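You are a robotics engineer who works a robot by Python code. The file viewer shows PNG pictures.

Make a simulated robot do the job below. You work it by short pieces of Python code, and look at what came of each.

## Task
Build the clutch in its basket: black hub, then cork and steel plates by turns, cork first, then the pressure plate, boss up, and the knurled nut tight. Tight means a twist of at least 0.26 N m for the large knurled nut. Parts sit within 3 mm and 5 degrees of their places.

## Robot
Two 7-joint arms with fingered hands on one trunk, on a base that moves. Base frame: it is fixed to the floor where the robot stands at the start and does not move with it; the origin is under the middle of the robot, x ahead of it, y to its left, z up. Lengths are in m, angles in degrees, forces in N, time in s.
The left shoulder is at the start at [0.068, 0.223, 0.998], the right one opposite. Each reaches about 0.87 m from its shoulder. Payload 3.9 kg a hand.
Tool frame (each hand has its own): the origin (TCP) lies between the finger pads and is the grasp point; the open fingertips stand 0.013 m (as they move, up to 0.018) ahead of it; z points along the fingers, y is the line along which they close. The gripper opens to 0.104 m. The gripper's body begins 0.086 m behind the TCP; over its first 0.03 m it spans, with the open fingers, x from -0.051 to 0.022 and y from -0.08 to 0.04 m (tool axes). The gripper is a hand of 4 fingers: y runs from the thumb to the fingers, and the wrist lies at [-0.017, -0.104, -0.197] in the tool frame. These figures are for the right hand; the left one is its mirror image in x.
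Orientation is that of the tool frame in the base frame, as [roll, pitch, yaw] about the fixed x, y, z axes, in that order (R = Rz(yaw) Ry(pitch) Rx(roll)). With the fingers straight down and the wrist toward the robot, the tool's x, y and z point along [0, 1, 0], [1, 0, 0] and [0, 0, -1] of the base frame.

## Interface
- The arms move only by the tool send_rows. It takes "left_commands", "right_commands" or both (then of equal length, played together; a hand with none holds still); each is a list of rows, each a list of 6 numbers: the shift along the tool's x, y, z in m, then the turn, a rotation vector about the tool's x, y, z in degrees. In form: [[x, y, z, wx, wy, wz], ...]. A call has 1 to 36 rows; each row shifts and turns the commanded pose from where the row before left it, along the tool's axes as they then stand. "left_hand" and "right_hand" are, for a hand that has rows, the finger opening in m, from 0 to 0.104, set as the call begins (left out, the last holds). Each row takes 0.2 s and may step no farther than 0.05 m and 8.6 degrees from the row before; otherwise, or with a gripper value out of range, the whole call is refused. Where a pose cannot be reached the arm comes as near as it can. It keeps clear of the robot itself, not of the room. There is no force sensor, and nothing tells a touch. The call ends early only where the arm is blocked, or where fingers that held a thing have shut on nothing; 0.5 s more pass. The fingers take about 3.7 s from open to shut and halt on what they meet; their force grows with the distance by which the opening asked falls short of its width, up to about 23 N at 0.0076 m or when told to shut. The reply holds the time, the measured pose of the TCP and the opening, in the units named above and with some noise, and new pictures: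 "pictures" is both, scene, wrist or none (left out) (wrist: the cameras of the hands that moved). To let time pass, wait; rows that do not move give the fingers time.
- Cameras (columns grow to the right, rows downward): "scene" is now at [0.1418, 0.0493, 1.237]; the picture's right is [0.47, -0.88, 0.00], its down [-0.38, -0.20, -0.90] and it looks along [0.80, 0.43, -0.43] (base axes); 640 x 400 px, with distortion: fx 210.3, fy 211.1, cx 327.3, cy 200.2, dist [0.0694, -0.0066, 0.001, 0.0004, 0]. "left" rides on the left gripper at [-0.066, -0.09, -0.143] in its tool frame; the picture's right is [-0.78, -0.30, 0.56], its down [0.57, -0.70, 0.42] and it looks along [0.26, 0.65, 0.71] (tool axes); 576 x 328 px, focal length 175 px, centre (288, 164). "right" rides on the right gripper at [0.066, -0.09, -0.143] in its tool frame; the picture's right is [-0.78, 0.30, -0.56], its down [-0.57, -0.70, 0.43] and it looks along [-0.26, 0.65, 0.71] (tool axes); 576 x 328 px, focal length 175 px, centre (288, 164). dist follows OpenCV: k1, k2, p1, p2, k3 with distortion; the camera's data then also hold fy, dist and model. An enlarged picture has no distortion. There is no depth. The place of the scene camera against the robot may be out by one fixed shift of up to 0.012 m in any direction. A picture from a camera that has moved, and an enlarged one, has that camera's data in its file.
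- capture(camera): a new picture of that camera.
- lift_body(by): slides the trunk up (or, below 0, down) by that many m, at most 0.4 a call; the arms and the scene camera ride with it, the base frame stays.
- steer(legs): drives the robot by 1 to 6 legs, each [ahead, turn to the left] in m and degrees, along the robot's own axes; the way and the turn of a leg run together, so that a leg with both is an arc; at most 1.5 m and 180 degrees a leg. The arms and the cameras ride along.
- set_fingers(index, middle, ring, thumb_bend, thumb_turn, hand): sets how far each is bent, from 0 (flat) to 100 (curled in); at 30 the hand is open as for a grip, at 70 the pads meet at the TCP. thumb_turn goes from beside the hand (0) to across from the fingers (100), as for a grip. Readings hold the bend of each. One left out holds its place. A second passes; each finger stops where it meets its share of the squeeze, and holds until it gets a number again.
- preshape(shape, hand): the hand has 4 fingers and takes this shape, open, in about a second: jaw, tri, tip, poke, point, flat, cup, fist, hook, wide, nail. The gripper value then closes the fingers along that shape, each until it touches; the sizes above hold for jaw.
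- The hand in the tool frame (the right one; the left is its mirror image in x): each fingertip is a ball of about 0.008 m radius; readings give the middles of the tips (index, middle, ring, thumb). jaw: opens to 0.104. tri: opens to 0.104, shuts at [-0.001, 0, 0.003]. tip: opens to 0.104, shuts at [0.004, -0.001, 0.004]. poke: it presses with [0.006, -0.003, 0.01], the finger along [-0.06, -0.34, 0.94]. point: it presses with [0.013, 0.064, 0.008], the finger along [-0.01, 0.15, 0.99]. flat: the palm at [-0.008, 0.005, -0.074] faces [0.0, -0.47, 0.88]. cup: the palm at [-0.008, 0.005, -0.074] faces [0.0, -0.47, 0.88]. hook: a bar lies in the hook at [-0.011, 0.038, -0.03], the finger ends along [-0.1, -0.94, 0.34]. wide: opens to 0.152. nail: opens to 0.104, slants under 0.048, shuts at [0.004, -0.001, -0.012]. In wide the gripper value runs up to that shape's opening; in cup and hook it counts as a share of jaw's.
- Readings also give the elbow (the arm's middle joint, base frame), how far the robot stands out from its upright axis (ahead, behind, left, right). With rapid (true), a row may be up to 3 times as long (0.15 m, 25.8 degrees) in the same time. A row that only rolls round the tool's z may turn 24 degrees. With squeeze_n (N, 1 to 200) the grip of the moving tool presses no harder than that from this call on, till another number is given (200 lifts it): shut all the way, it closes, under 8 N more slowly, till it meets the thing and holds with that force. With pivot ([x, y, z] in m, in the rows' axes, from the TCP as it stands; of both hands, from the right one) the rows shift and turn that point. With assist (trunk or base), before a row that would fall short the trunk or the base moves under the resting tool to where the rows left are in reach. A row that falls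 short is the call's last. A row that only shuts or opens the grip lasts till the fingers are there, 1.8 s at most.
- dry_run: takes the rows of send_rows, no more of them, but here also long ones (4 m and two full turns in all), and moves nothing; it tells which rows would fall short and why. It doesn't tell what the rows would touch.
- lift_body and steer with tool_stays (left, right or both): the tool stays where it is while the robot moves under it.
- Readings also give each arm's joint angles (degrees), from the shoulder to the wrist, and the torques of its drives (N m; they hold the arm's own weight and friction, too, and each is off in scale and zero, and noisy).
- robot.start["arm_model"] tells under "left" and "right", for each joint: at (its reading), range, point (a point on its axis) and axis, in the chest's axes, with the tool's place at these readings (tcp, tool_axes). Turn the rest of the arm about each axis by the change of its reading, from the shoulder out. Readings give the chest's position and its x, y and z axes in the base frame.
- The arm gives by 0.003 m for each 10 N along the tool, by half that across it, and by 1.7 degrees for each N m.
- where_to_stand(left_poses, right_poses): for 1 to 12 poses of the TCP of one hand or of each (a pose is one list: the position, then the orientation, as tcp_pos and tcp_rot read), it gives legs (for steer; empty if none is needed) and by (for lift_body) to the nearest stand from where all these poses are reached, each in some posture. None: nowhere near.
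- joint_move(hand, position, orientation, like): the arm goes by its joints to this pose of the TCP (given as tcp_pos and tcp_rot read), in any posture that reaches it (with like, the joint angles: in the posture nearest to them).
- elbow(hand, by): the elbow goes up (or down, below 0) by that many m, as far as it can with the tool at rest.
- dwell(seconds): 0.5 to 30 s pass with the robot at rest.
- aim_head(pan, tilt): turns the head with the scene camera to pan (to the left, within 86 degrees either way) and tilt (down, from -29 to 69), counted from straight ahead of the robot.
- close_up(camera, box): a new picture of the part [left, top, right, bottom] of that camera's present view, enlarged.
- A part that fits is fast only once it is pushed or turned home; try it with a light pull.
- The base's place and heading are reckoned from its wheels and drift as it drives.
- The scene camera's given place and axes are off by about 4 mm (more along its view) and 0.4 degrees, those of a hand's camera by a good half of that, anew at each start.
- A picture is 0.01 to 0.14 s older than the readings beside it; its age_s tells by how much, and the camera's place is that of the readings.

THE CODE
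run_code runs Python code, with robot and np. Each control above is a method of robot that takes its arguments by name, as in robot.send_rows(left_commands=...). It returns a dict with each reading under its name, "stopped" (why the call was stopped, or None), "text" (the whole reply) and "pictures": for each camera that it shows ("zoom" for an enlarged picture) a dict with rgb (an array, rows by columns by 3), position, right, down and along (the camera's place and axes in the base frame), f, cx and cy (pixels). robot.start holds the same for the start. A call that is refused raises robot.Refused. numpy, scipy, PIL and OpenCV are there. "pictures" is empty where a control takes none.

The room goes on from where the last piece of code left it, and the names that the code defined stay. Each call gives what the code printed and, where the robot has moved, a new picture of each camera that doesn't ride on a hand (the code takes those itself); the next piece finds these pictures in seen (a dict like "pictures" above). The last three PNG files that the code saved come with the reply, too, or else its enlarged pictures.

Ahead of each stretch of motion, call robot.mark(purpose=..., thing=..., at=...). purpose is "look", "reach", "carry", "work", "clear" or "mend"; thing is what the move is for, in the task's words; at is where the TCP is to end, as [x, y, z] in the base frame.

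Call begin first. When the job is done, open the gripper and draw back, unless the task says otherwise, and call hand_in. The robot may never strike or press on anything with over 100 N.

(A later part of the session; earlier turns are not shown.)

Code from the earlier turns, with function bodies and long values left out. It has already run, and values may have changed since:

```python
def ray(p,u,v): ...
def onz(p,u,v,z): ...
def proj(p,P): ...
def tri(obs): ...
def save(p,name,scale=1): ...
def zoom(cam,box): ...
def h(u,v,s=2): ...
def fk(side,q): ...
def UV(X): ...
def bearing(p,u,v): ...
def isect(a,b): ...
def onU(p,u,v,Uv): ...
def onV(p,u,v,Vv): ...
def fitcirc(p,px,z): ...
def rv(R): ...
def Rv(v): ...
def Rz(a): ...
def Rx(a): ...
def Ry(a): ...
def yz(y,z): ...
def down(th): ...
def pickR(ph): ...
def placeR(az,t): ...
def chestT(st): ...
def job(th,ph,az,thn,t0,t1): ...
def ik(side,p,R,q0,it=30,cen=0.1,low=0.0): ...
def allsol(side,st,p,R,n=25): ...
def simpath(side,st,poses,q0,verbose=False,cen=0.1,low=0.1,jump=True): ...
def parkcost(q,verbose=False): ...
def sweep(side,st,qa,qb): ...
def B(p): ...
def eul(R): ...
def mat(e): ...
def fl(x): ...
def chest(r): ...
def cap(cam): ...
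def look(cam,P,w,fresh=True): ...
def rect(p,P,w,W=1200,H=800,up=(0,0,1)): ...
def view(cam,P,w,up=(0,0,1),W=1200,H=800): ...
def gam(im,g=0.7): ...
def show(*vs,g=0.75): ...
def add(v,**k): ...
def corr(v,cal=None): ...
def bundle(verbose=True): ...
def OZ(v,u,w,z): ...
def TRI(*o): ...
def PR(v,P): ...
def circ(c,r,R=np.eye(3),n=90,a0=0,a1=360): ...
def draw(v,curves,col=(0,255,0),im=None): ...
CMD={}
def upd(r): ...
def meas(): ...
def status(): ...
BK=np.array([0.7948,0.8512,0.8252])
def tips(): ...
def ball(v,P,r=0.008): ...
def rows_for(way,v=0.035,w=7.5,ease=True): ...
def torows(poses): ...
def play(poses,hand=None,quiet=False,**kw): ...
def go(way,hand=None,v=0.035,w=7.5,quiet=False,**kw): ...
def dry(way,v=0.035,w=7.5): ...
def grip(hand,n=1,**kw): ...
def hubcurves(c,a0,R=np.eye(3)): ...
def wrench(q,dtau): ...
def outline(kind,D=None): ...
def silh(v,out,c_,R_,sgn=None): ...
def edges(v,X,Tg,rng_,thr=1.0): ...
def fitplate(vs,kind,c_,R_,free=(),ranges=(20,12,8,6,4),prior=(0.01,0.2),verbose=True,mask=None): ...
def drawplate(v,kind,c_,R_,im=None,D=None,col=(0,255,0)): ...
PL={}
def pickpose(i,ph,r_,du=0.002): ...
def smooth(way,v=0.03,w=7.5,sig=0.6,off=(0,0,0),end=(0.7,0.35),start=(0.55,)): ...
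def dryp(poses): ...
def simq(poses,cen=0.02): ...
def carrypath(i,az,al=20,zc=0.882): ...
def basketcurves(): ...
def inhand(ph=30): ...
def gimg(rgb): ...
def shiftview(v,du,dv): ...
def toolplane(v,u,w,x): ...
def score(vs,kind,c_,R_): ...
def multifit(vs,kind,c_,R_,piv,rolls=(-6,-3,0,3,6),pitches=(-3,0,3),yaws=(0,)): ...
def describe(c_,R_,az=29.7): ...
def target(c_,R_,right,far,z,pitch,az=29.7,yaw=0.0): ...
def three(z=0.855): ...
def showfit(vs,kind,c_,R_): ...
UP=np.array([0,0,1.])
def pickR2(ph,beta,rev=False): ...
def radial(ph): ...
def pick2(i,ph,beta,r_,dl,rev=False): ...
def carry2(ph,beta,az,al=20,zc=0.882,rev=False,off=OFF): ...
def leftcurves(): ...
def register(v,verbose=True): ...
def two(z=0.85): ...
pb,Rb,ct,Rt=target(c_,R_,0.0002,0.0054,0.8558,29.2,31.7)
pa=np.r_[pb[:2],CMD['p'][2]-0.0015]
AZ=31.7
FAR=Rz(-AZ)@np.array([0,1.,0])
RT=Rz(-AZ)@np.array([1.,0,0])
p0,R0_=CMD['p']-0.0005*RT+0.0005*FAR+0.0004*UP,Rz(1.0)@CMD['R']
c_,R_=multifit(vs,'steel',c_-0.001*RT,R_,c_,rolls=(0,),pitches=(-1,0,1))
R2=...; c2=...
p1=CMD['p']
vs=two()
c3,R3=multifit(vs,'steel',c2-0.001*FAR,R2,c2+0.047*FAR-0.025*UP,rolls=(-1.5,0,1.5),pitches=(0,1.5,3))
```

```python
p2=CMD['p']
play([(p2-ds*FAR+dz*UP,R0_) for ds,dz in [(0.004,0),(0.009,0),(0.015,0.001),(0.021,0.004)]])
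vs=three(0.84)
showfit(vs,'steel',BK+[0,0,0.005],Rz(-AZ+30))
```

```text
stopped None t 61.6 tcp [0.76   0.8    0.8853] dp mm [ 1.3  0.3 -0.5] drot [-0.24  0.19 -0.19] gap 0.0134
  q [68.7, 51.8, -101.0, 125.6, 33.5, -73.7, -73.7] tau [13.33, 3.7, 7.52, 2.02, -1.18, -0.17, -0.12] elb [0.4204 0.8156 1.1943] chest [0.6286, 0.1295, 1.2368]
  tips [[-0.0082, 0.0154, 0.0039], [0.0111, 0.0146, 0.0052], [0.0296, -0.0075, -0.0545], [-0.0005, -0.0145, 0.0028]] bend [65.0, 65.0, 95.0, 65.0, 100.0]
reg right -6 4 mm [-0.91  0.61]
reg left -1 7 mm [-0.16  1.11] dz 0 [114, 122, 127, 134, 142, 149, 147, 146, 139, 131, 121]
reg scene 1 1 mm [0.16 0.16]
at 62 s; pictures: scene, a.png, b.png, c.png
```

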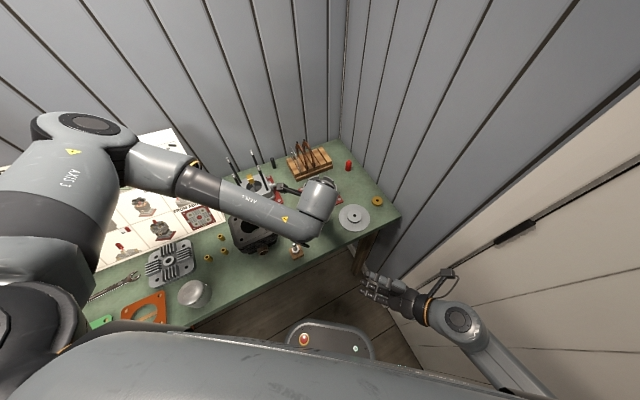

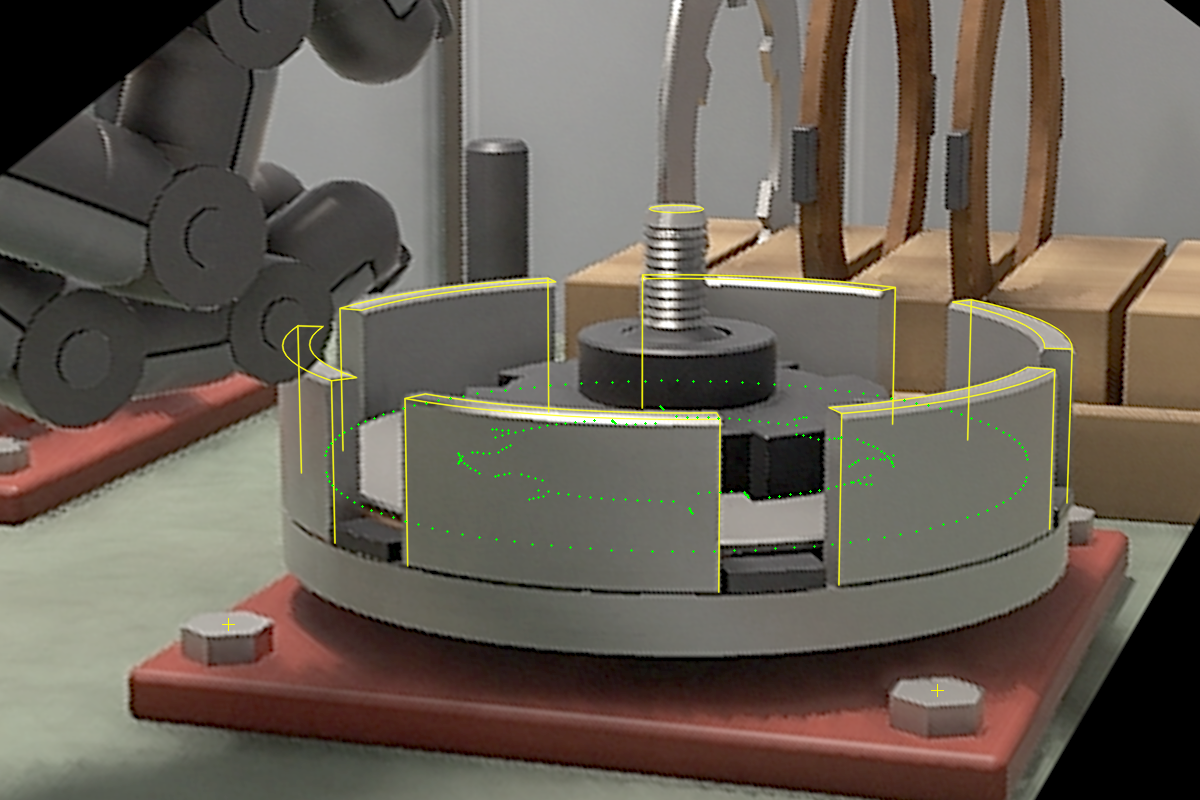

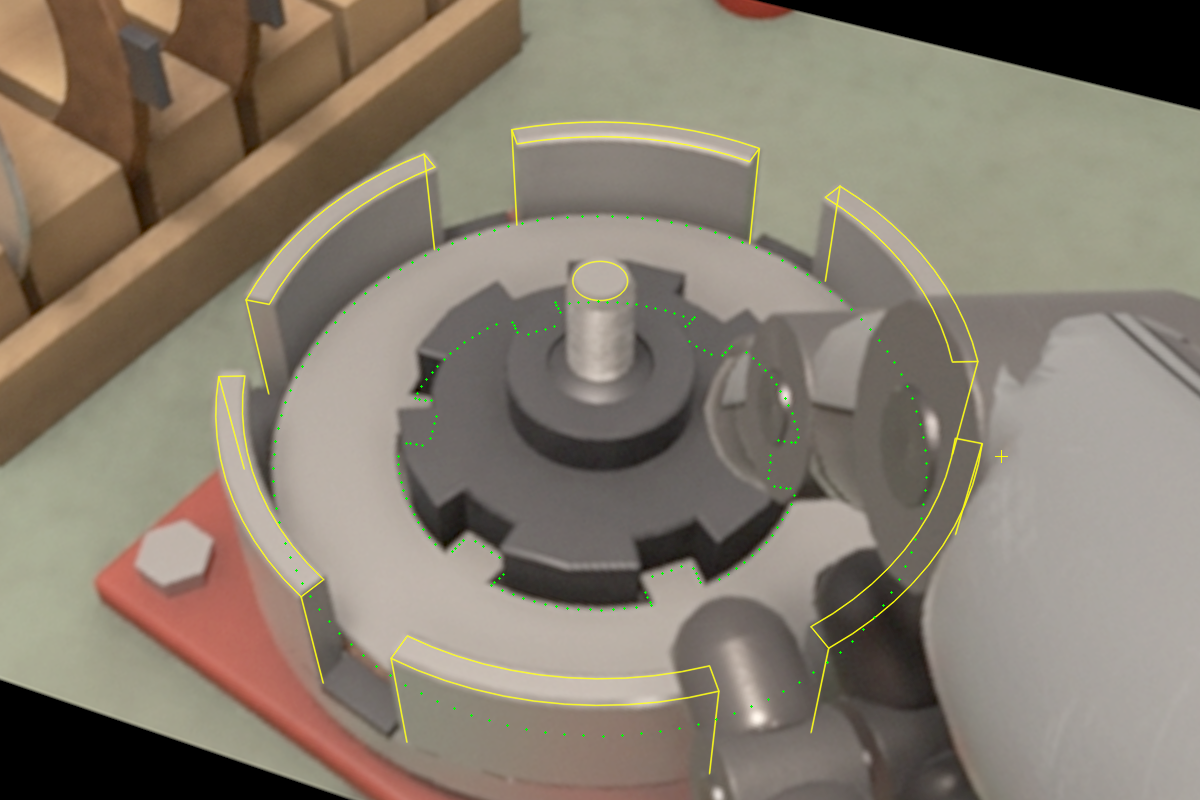

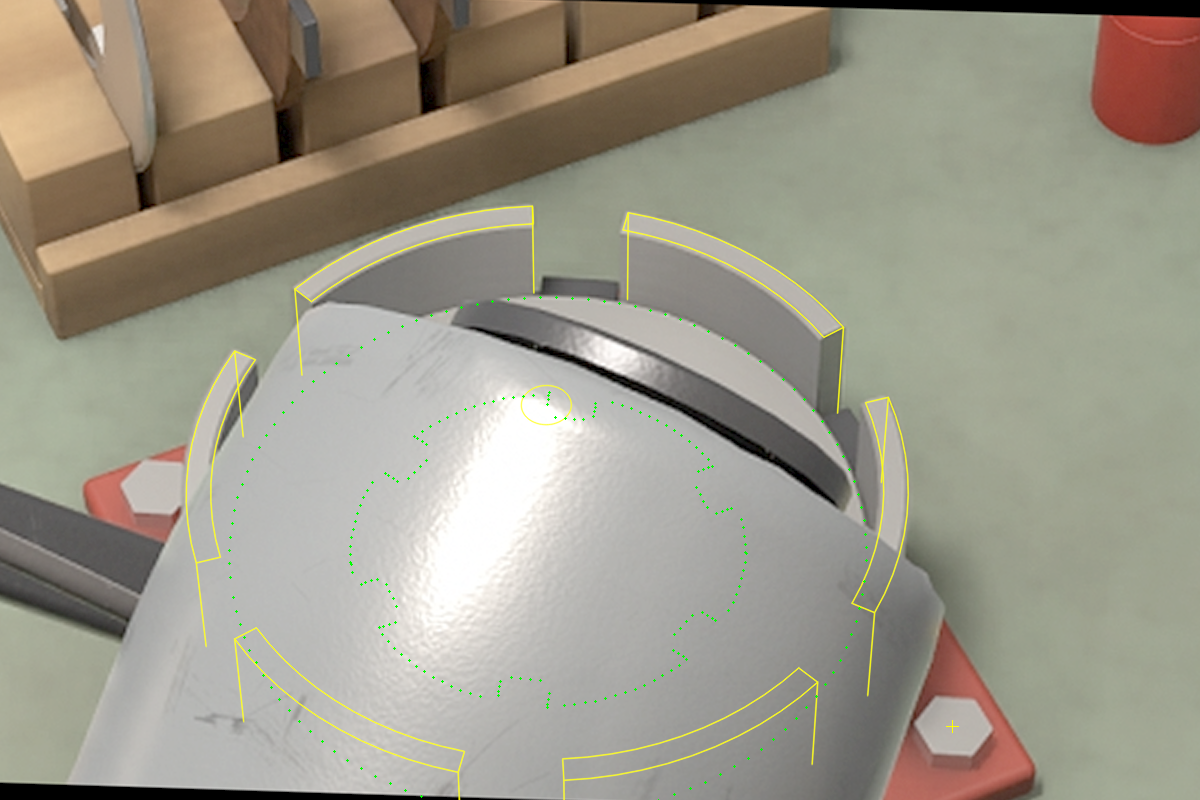

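```python
pg,Rg=pick2(3,30,22,0.0495,0.0012)
p0,R0_=CMD['p'],CMD['R'];w=rv(Rg@R0_.T)
ps=smooth([(p0+[0.002,0.006,0.03],Rv(0.15*w)@R0_),(pg+radial(30)*0.05+[0,-0.01,0],Rv(0.95*w)@R0_),(pg+radial(30)*0.027,Rg)],v=0.025)
dryp(ps)
robot.mark(purpose='reach',thing='second cork plate',at=fl(B(pg)))
play(ps)
T=tips();print(T)
v1=view('right',(0.81,0.965,0.915),0.14);v2=view('left',(0.815,0.97,0.905),0.15)
show(*[drawplate(v,'cork',*PL[3],im=draw(v,[ball(v,t) for t in T])) for v in (v1,v2)],g=0.6)
```

```text
18 every row is in reach
stopped None t 65.6 tcp [0.8219 0.9616 0.9293] dp mm [ 1.6 -2.   0.2] drot [-0.1   0.43  0.15] gap 0.0134
  q [59.2, 40.3, -67.1, 88.5, 39.1, -70.8, 5.6] tau [17.57, 5.69, 8.59, 2.5, -1.47, 0.36, -0.1] elb [0.4532 0.799  1.1465] chest [0.6288, 0.1295, 1.237]
  tips [[-0.0082, 0.0154, 0.0039], [0.0111, 0.0146, 0.0052], [0.0296, -0.0075, -0.0545], [-0.0005, -0.0145, 0.0028]] bend [65.0, 65.0, 95.0, 65.0, 100.0]
[[0.8346 0.9592 0.917 ]
 [0.8334 0.9764 0.9258]
 [0.8358 0.9607 0.9902]
 [0.8074 0.9597 0.9316]]
at 66 s; pictures: scene, a.png, b.png
```

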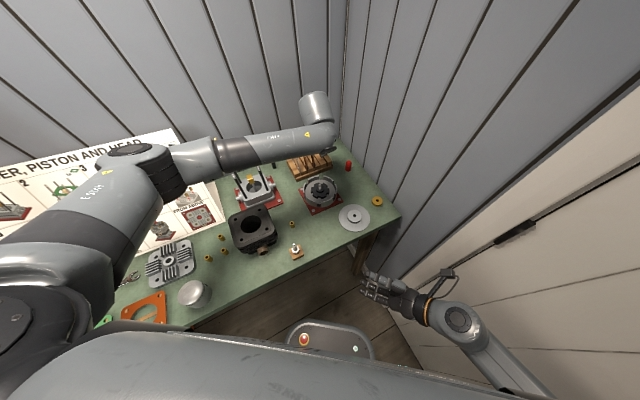

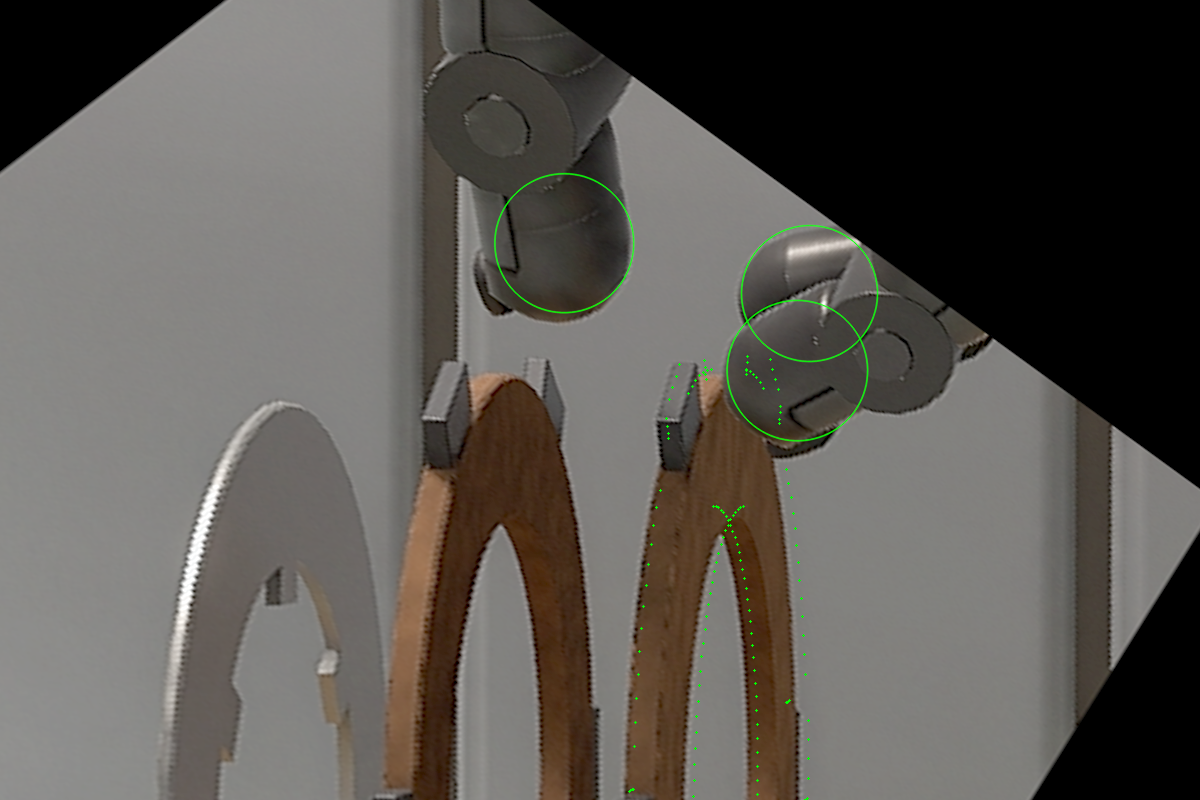

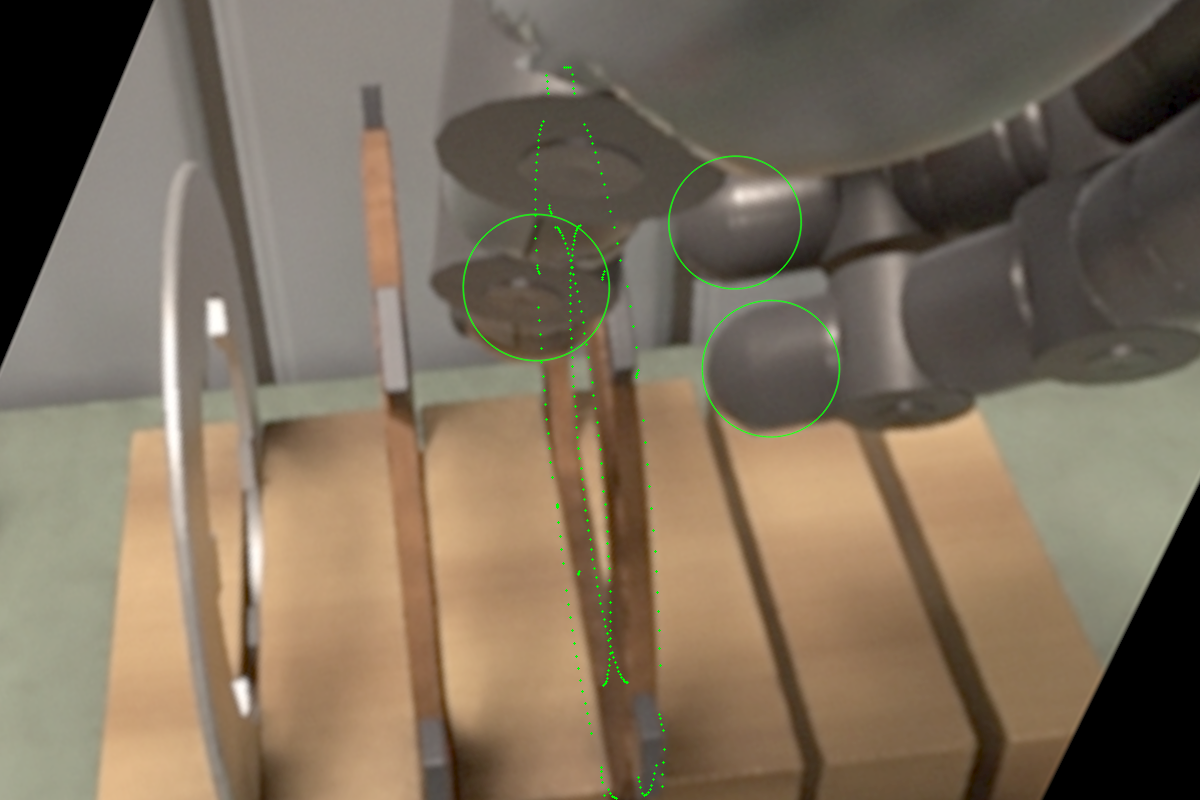

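```python
S1v=view('scene',np.r_[BK[:2],0.835],0.19)
pg=pg+[-0.0008,0.0005,0]
go([(pg+radial(30)*0.02,Rg),(pg,Rg)],v=0.012,quiet=True)
grip(0.0,squeeze_n=16)
T=tips();print(T,np.linalg.norm((T-PL[3][0])[:,1:],axis=1))
v1=view('right',(0.81,0.965,0.895),0.16)
show(drawplate(v1,'cork',*PL[3],im=draw(v1,[ball(v1,t) for t in T])),S1v,g=0.6)
OFF=np.array([0.002,0,0.0505])
ps=carry2(30,22,29.7,al=22,off=OFF);dryp(ps);print(np.array([p+R@OFF for p,R in ps])[3:14])
```

```text
stopped None t 68.2 tcp [0.8212 0.9773 0.9067] dp mm [ 1.8 -0.4  0.9] drot [ 0.2   0.17 -0.2 ] gap 0.0016
  q [58.2, 38.9, -68.0, 83.8, 38.2, -66.7, 4.0] tau [17.0, 6.11, 8.41, 2.14, -1.33, 0.02, 0.02] elb [0.4566 0.7966 1.1384] chest [0.6289, 0.1296, 1.237]
  tips [[-0.0067, 0.008, 0.0029], [0.0106, 0.0081, 0.0046], [0.03, -0.0067, -0.0584], [0.0006, -0.0098, 0.0031]] bend [70.0, 70.0, 99.0, 69.0, 100.0]
[[0.8275 0.9743 0.8984]
 [0.827  0.9901 0.9057]
 [0.837  0.9746 0.9707]
 [0.8109 0.9774 0.9077]] [0.0451 0.0441 0.1109 0.0511]
25 every row is in reach
[[0.8194 0.9971 0.8816]
 [0.8194 0.991  0.8946]
 [0.8194 0.9791 0.9092]
 [0.8194 0.9602 0.9211]
 [0.8194 0.9405 0.9314]
 [0.8188 0.9205 0.9404]
 [0.8171 0.9096 0.9425]
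 [0.8153 0.9016 0.943 ]
 [0.8135 0.8936 0.9434]
 [0.8117 0.8857 0.9439]
 [0.81   0.8777 0.9443]]
at 68 s; pictures: scene, a.png, b.png
```

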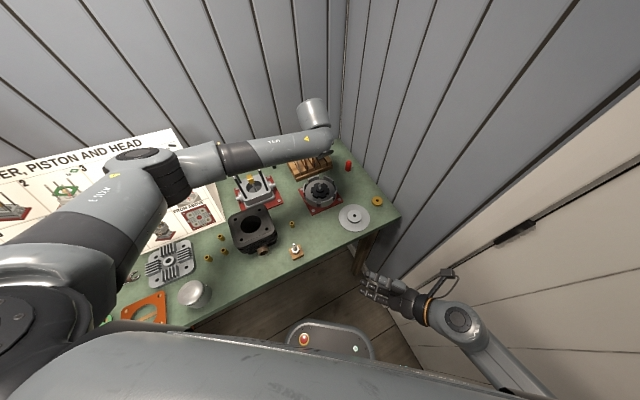

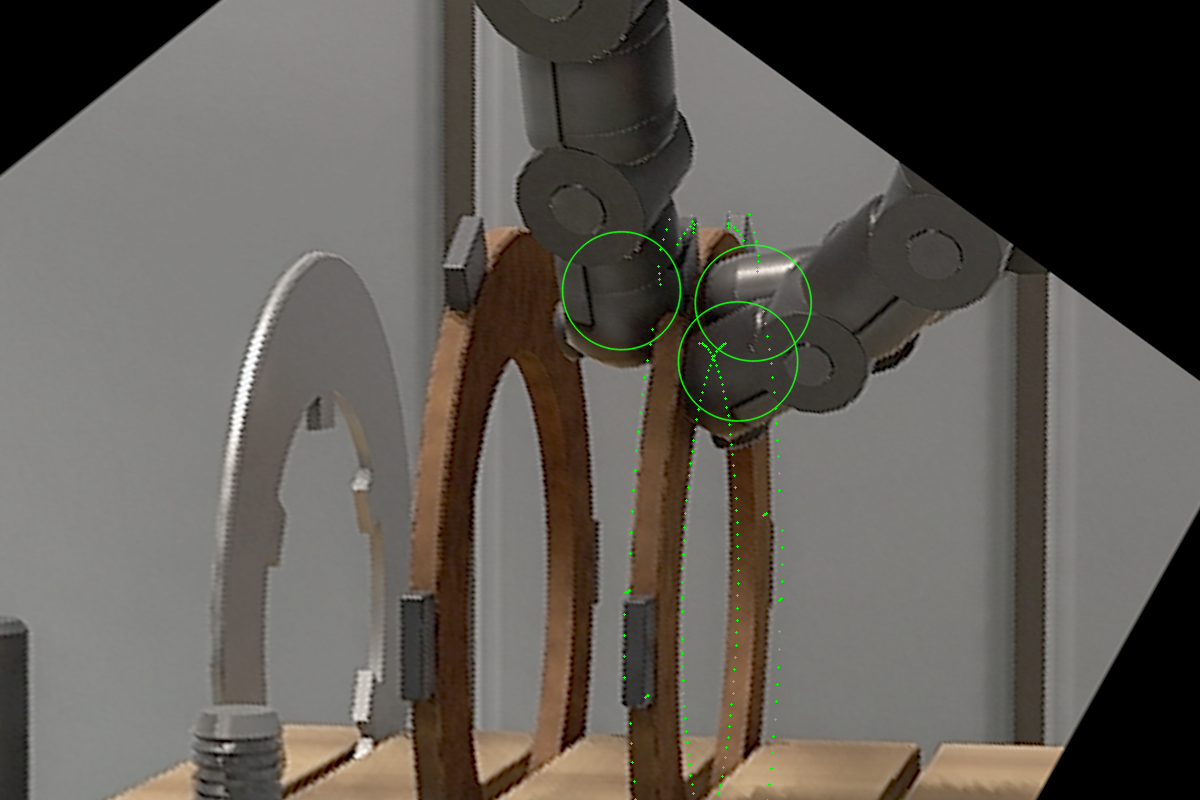

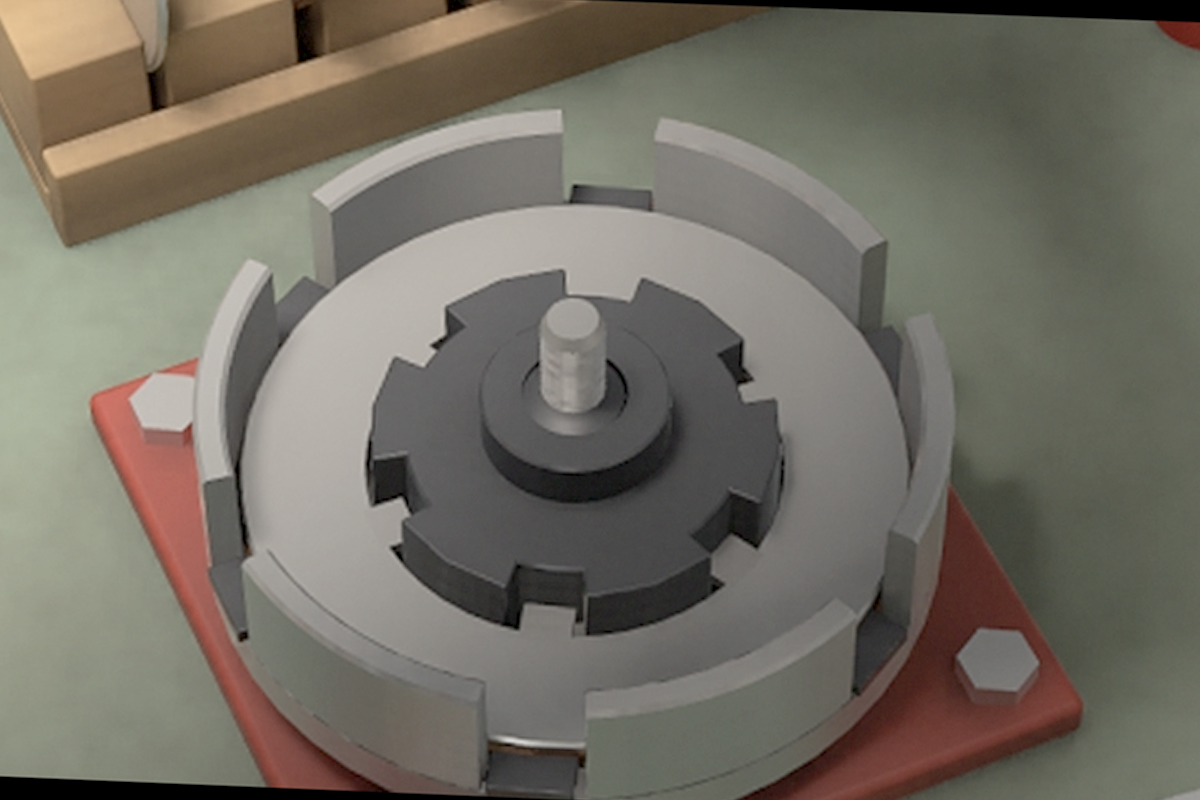

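```python
robot.mark(purpose='carry',thing='second cork plate',at=fl(B(np.r_[BK[:2],0.856]-placeR(29.7,25)@OFF)))
play(ps)
vs=three(0.86)
c_,R_=multifit(vs,'cork',*inhand(),meas()[0],rolls=(-4,-2,0,2),pitches=(-4,-2,0,2));describe(c_,R_)
print('in tool',CMD['R'].T@(c_-CMD['p']));showfit(vs,'cork',c_,R_)
```

```text
stopped None t 73.9 tcp [0.7725 0.8122 0.9001] dp mm [ 2.6 -0.9 -0.8] drot [0.19 0.12 0.1 ] gap 0.0022
  q [68.8, 51.8, -100.8, 124.7, 29.1, -73.3, -69.1] tau [12.81, 4.37, 7.84, 2.27, -1.43, -0.26, -0.11] elb [0.4194 0.8146 1.2002] chest [0.6298, 0.1291, 1.2379]
  tips [[-0.0067, 0.008, 0.0029], [0.012, 0.0078, 0.003], [0.0299, -0.0051, -0.0635], [0.0003, -0.0078, 0.0019]] bend [70.0, 70.0, 100.0, 69.0, 100.0]
reg right -6 4 mm [-0.92  0.61]
reg left -8 1 mm [-1.34  0.17] dz 1 [101, 105, 107, 110, 114, 118, 119, 118, 115, 107, 101]
reg scene -1 0 mm [-0.17  0.  ]
[505, 503, 365, 317, 314, 311, 296, 295]
right 2.9 far -3.0 up 53.9 mm; pitch 26.0 roll(right down) -3.8 yaw(cw) -0.1
in tool [0.0049 0.0046 0.0491]
at 74 s; pictures: scene, a.png, b.png, c.png
```

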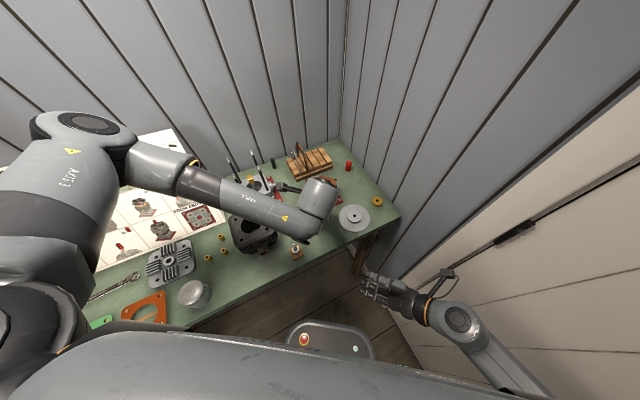

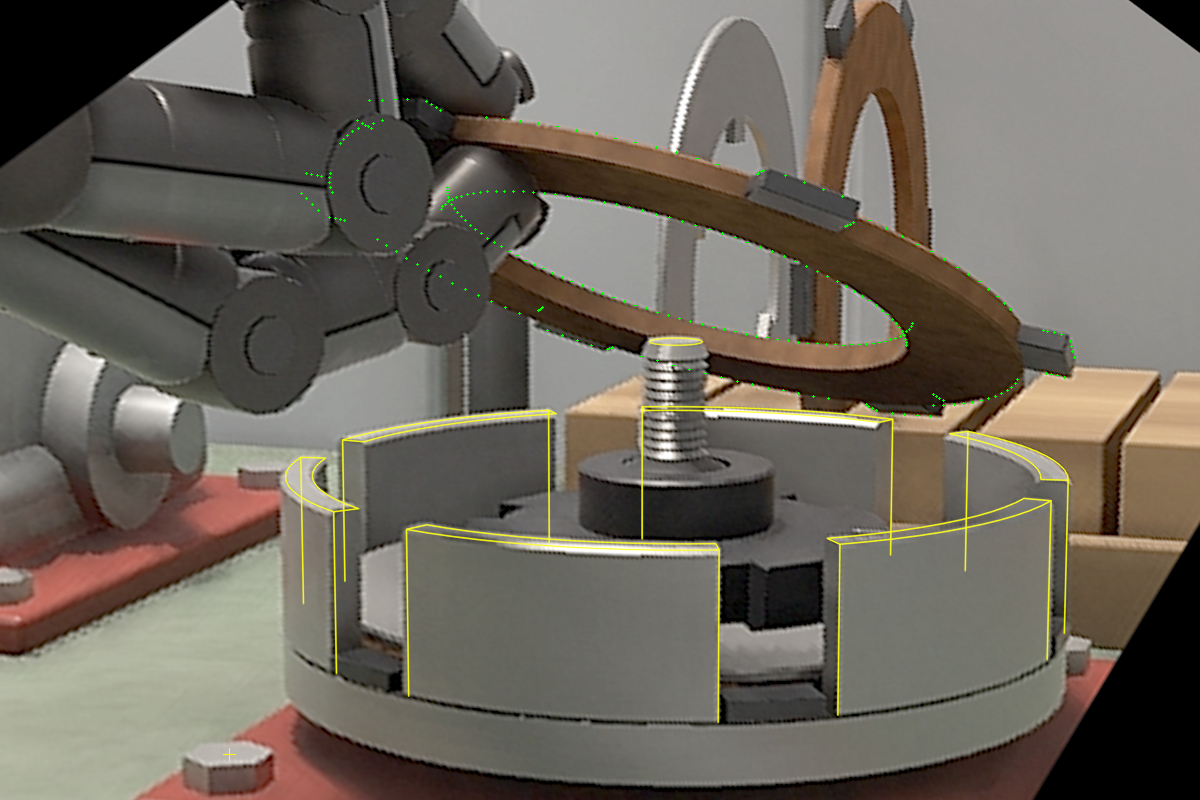

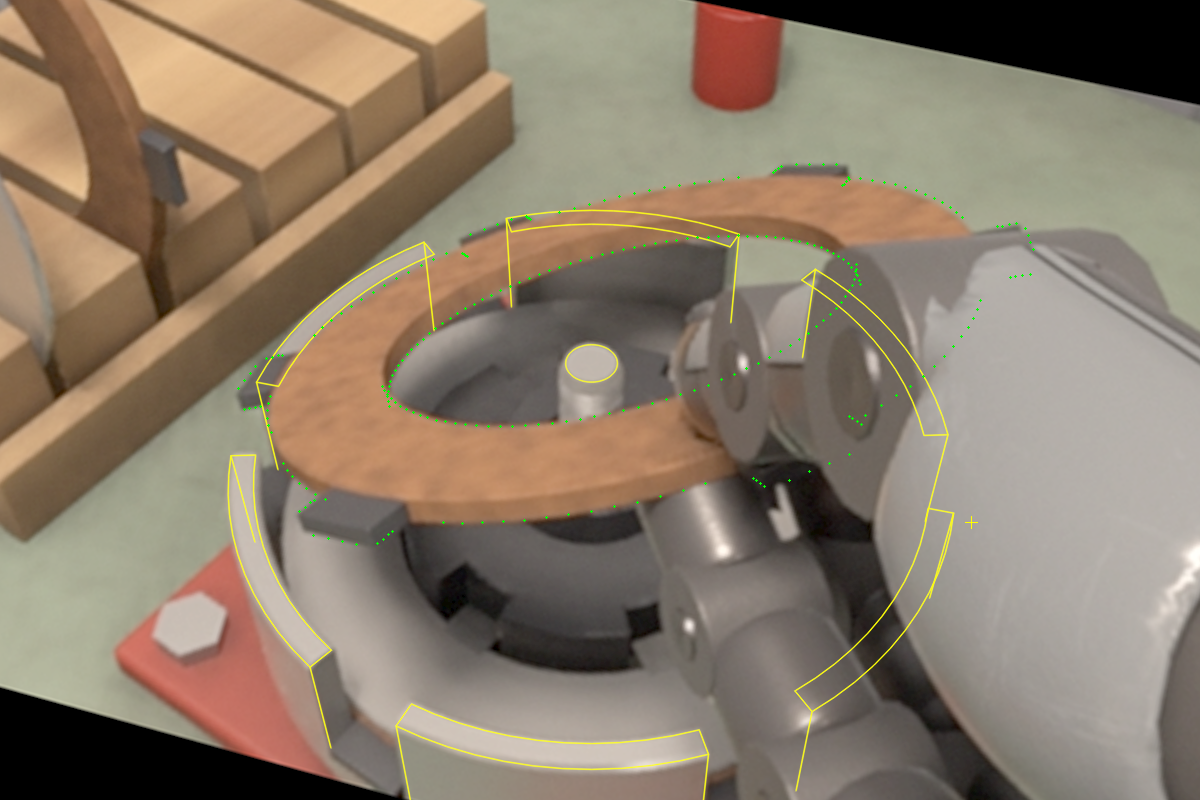

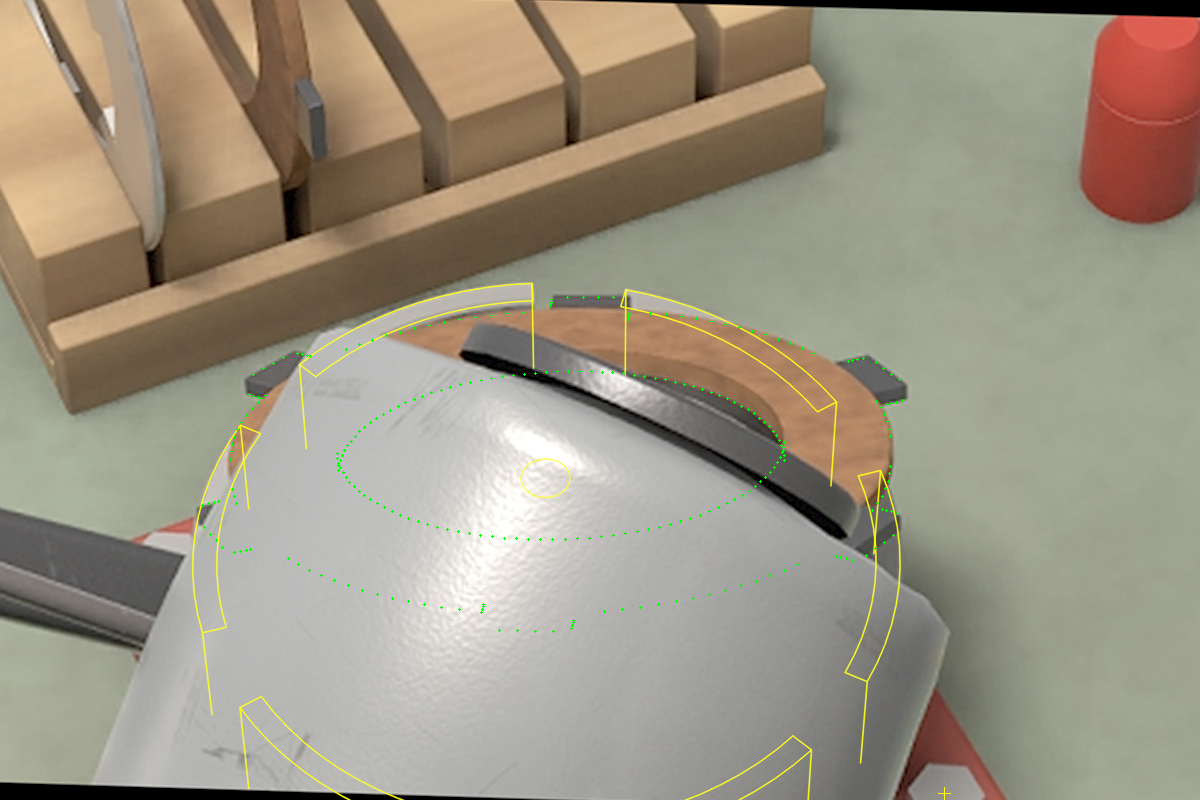

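```python
def stepto(kind,c_,R_,far,z,pitch,az,n=2,drop=0.001,right=0.0):
    pb,Rb,ct,Rt=target(c_,R_,right,far,z,pitch,az)
    pa=np.r_[pb[:2],pb[2]+(c_[2]-z)-drop]
    play([(pa,Rb)]+[(pa+(pb-pa)*k/n,Rb) for k in range(1,n+1)],quiet=True)
    vs=two();c2,R2=multifit(vs,kind,ct,Rt,CMD['p'],rolls=(-1.5,0,1.5),pitches=(-3,-1.5,0,1.5));describe(c2,R2,az);showfit(vs,kind,c2,R2)
    return c2,R2,np.linalg.norm(c2-ct)
c_,R_,e=stepto('cork',c_,R_,0.0028,0.8665,26,29.7)
if e<0.002: c_,R_,e=stepto('cork',c_,R_,0.0028,0.8564,26,29.7)
status()
```

```text
reg right -6 4 mm [-0.92  0.61]
reg left -9 1 mm [-1.42  0.16] dz 1 [95, 98, 101, 104, 105, 106, 107, 106, 100, 95, 90]
[369, 368, 368, 368, 367, 367, 367, 366]
right 0.2 far 3.0 up 42.5 mm; pitch 26.2 roll(right down) -0.2 yaw(cw) 0.4
reg right -6 4 mm [-0.92  0.61]
reg left -7 2 mm [-1.1   0.32] dz 1 [110, 111, 114, 119, 121, 123, 125, 123, 117, 112, 104]
[344, 342, 340, 339, 339, 330, 325, 267]
right 0.4 far 2.9 up 32.1 mm; pitch 26.9 roll(right down) -1.6 yaw(cw) 0.3
stopped None t 75.8 tcp [0.772  0.8175 0.8786] dp mm [ 1.8 -1.9 -0.1] drot [ 0.06 -0.01 -0.1 ] gap 0.0014
  q [68.2, 49.3, -103.0, 120.8, 27.9, -73.0, -71.4] tau [12.93, 3.82, 7.32, 2.16, -1.38, -0.18, -0.16] elb [0.4323 0.8106 1.1886] chest [0.6298, 0.129, 1.2379]
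  tips [[-0.0067, 0.008, 0.0029], [0.0107, 0.006, 0.0028], [0.0299, -0.0051, -0.0635], [-0.0007, -0.008, 0.0028]] bend [70.0, 71.0, 100.0, 70.0, 100.0]
at 76 s; pictures: scene, a.png, b.png
```

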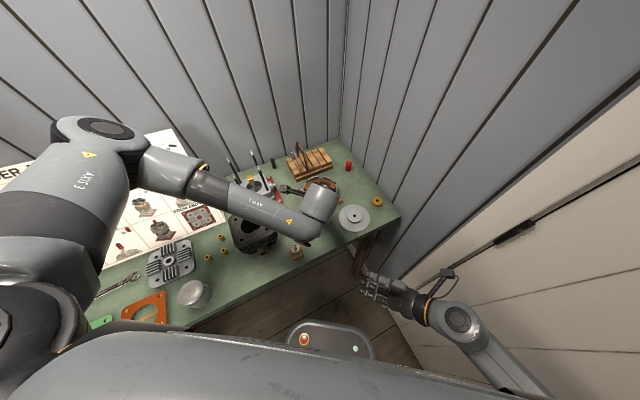

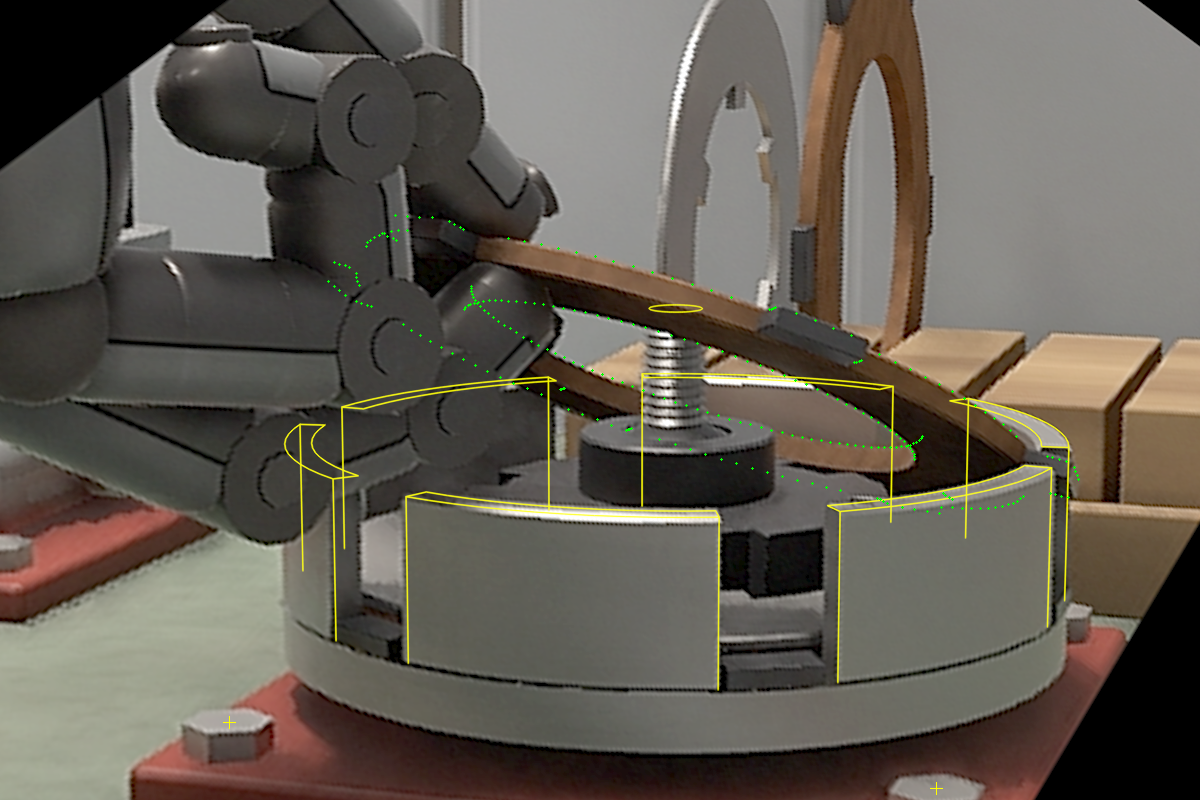

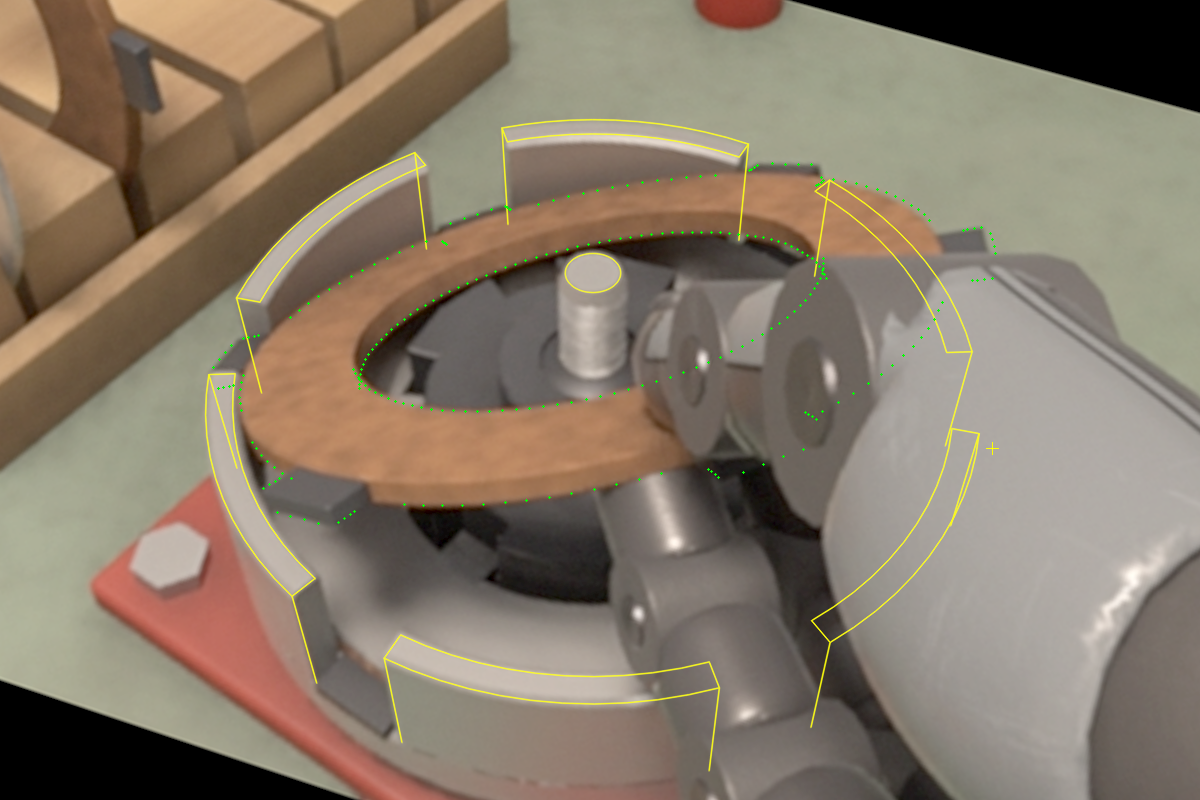

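```python
FAR=Rz(-29.7)@np.array([0,1.,0])
p0,R0_=CMD['p'],CMD['R']
robot.mark(purpose='clear',thing='second cork plate',at=fl(B(p0-0.03*FAR+0.006*UP)))
play([(p0+dz*UP-ds*FAR,R0_) for ds,dz in [(-0.0005,0.0015),(-0.001,0.003),(0.001,0.004),(0.005,0.004),(0.010,0.004),(0.015,0.003),(0.020,0.003),(0.025,0.003),(0.030,0.006)]],hand=0.013)
vs=three(0.84)
showfit(vs,'cork',BK+[0,0,0.008],Rz(-29.7+30))
```

```text
stopped None t 78.0 tcp [0.7558 0.7915 0.8846] dp mm [ 0.5 -1.9 -0.1] drot [ 0.06 -0.01 -0.2 ] gap 0.0122
  q [67.4, 50.2, -103.7, 125.9, 25.9, -76.8, -68.8] tau [12.71, 3.79, 7.17, 2.48, -1.17, -0.26, -0.12] elb [0.4222 0.8119 1.1904] chest [0.6297, 0.129, 1.2379]
  tips [[-0.0081, 0.0136, 0.0035], [0.0114, 0.0139, 0.004], [0.0294, -0.0065, -0.059], [0.0011, -0.0145, 0.0029]] bend [66.0, 66.0, 98.0, 65.0, 100.0]
reg right -6 4 mm [-0.91  0.61]
reg left -14 8 mm [-2.21  1.26] dz 1 [130, 130, 134, 138, 143, 144, 144, 142, 138, 128, 124]
reg scene 0 1 mm [0.   0.16]
at 78 s; pictures: scene, a.png, b.png, c.png
```

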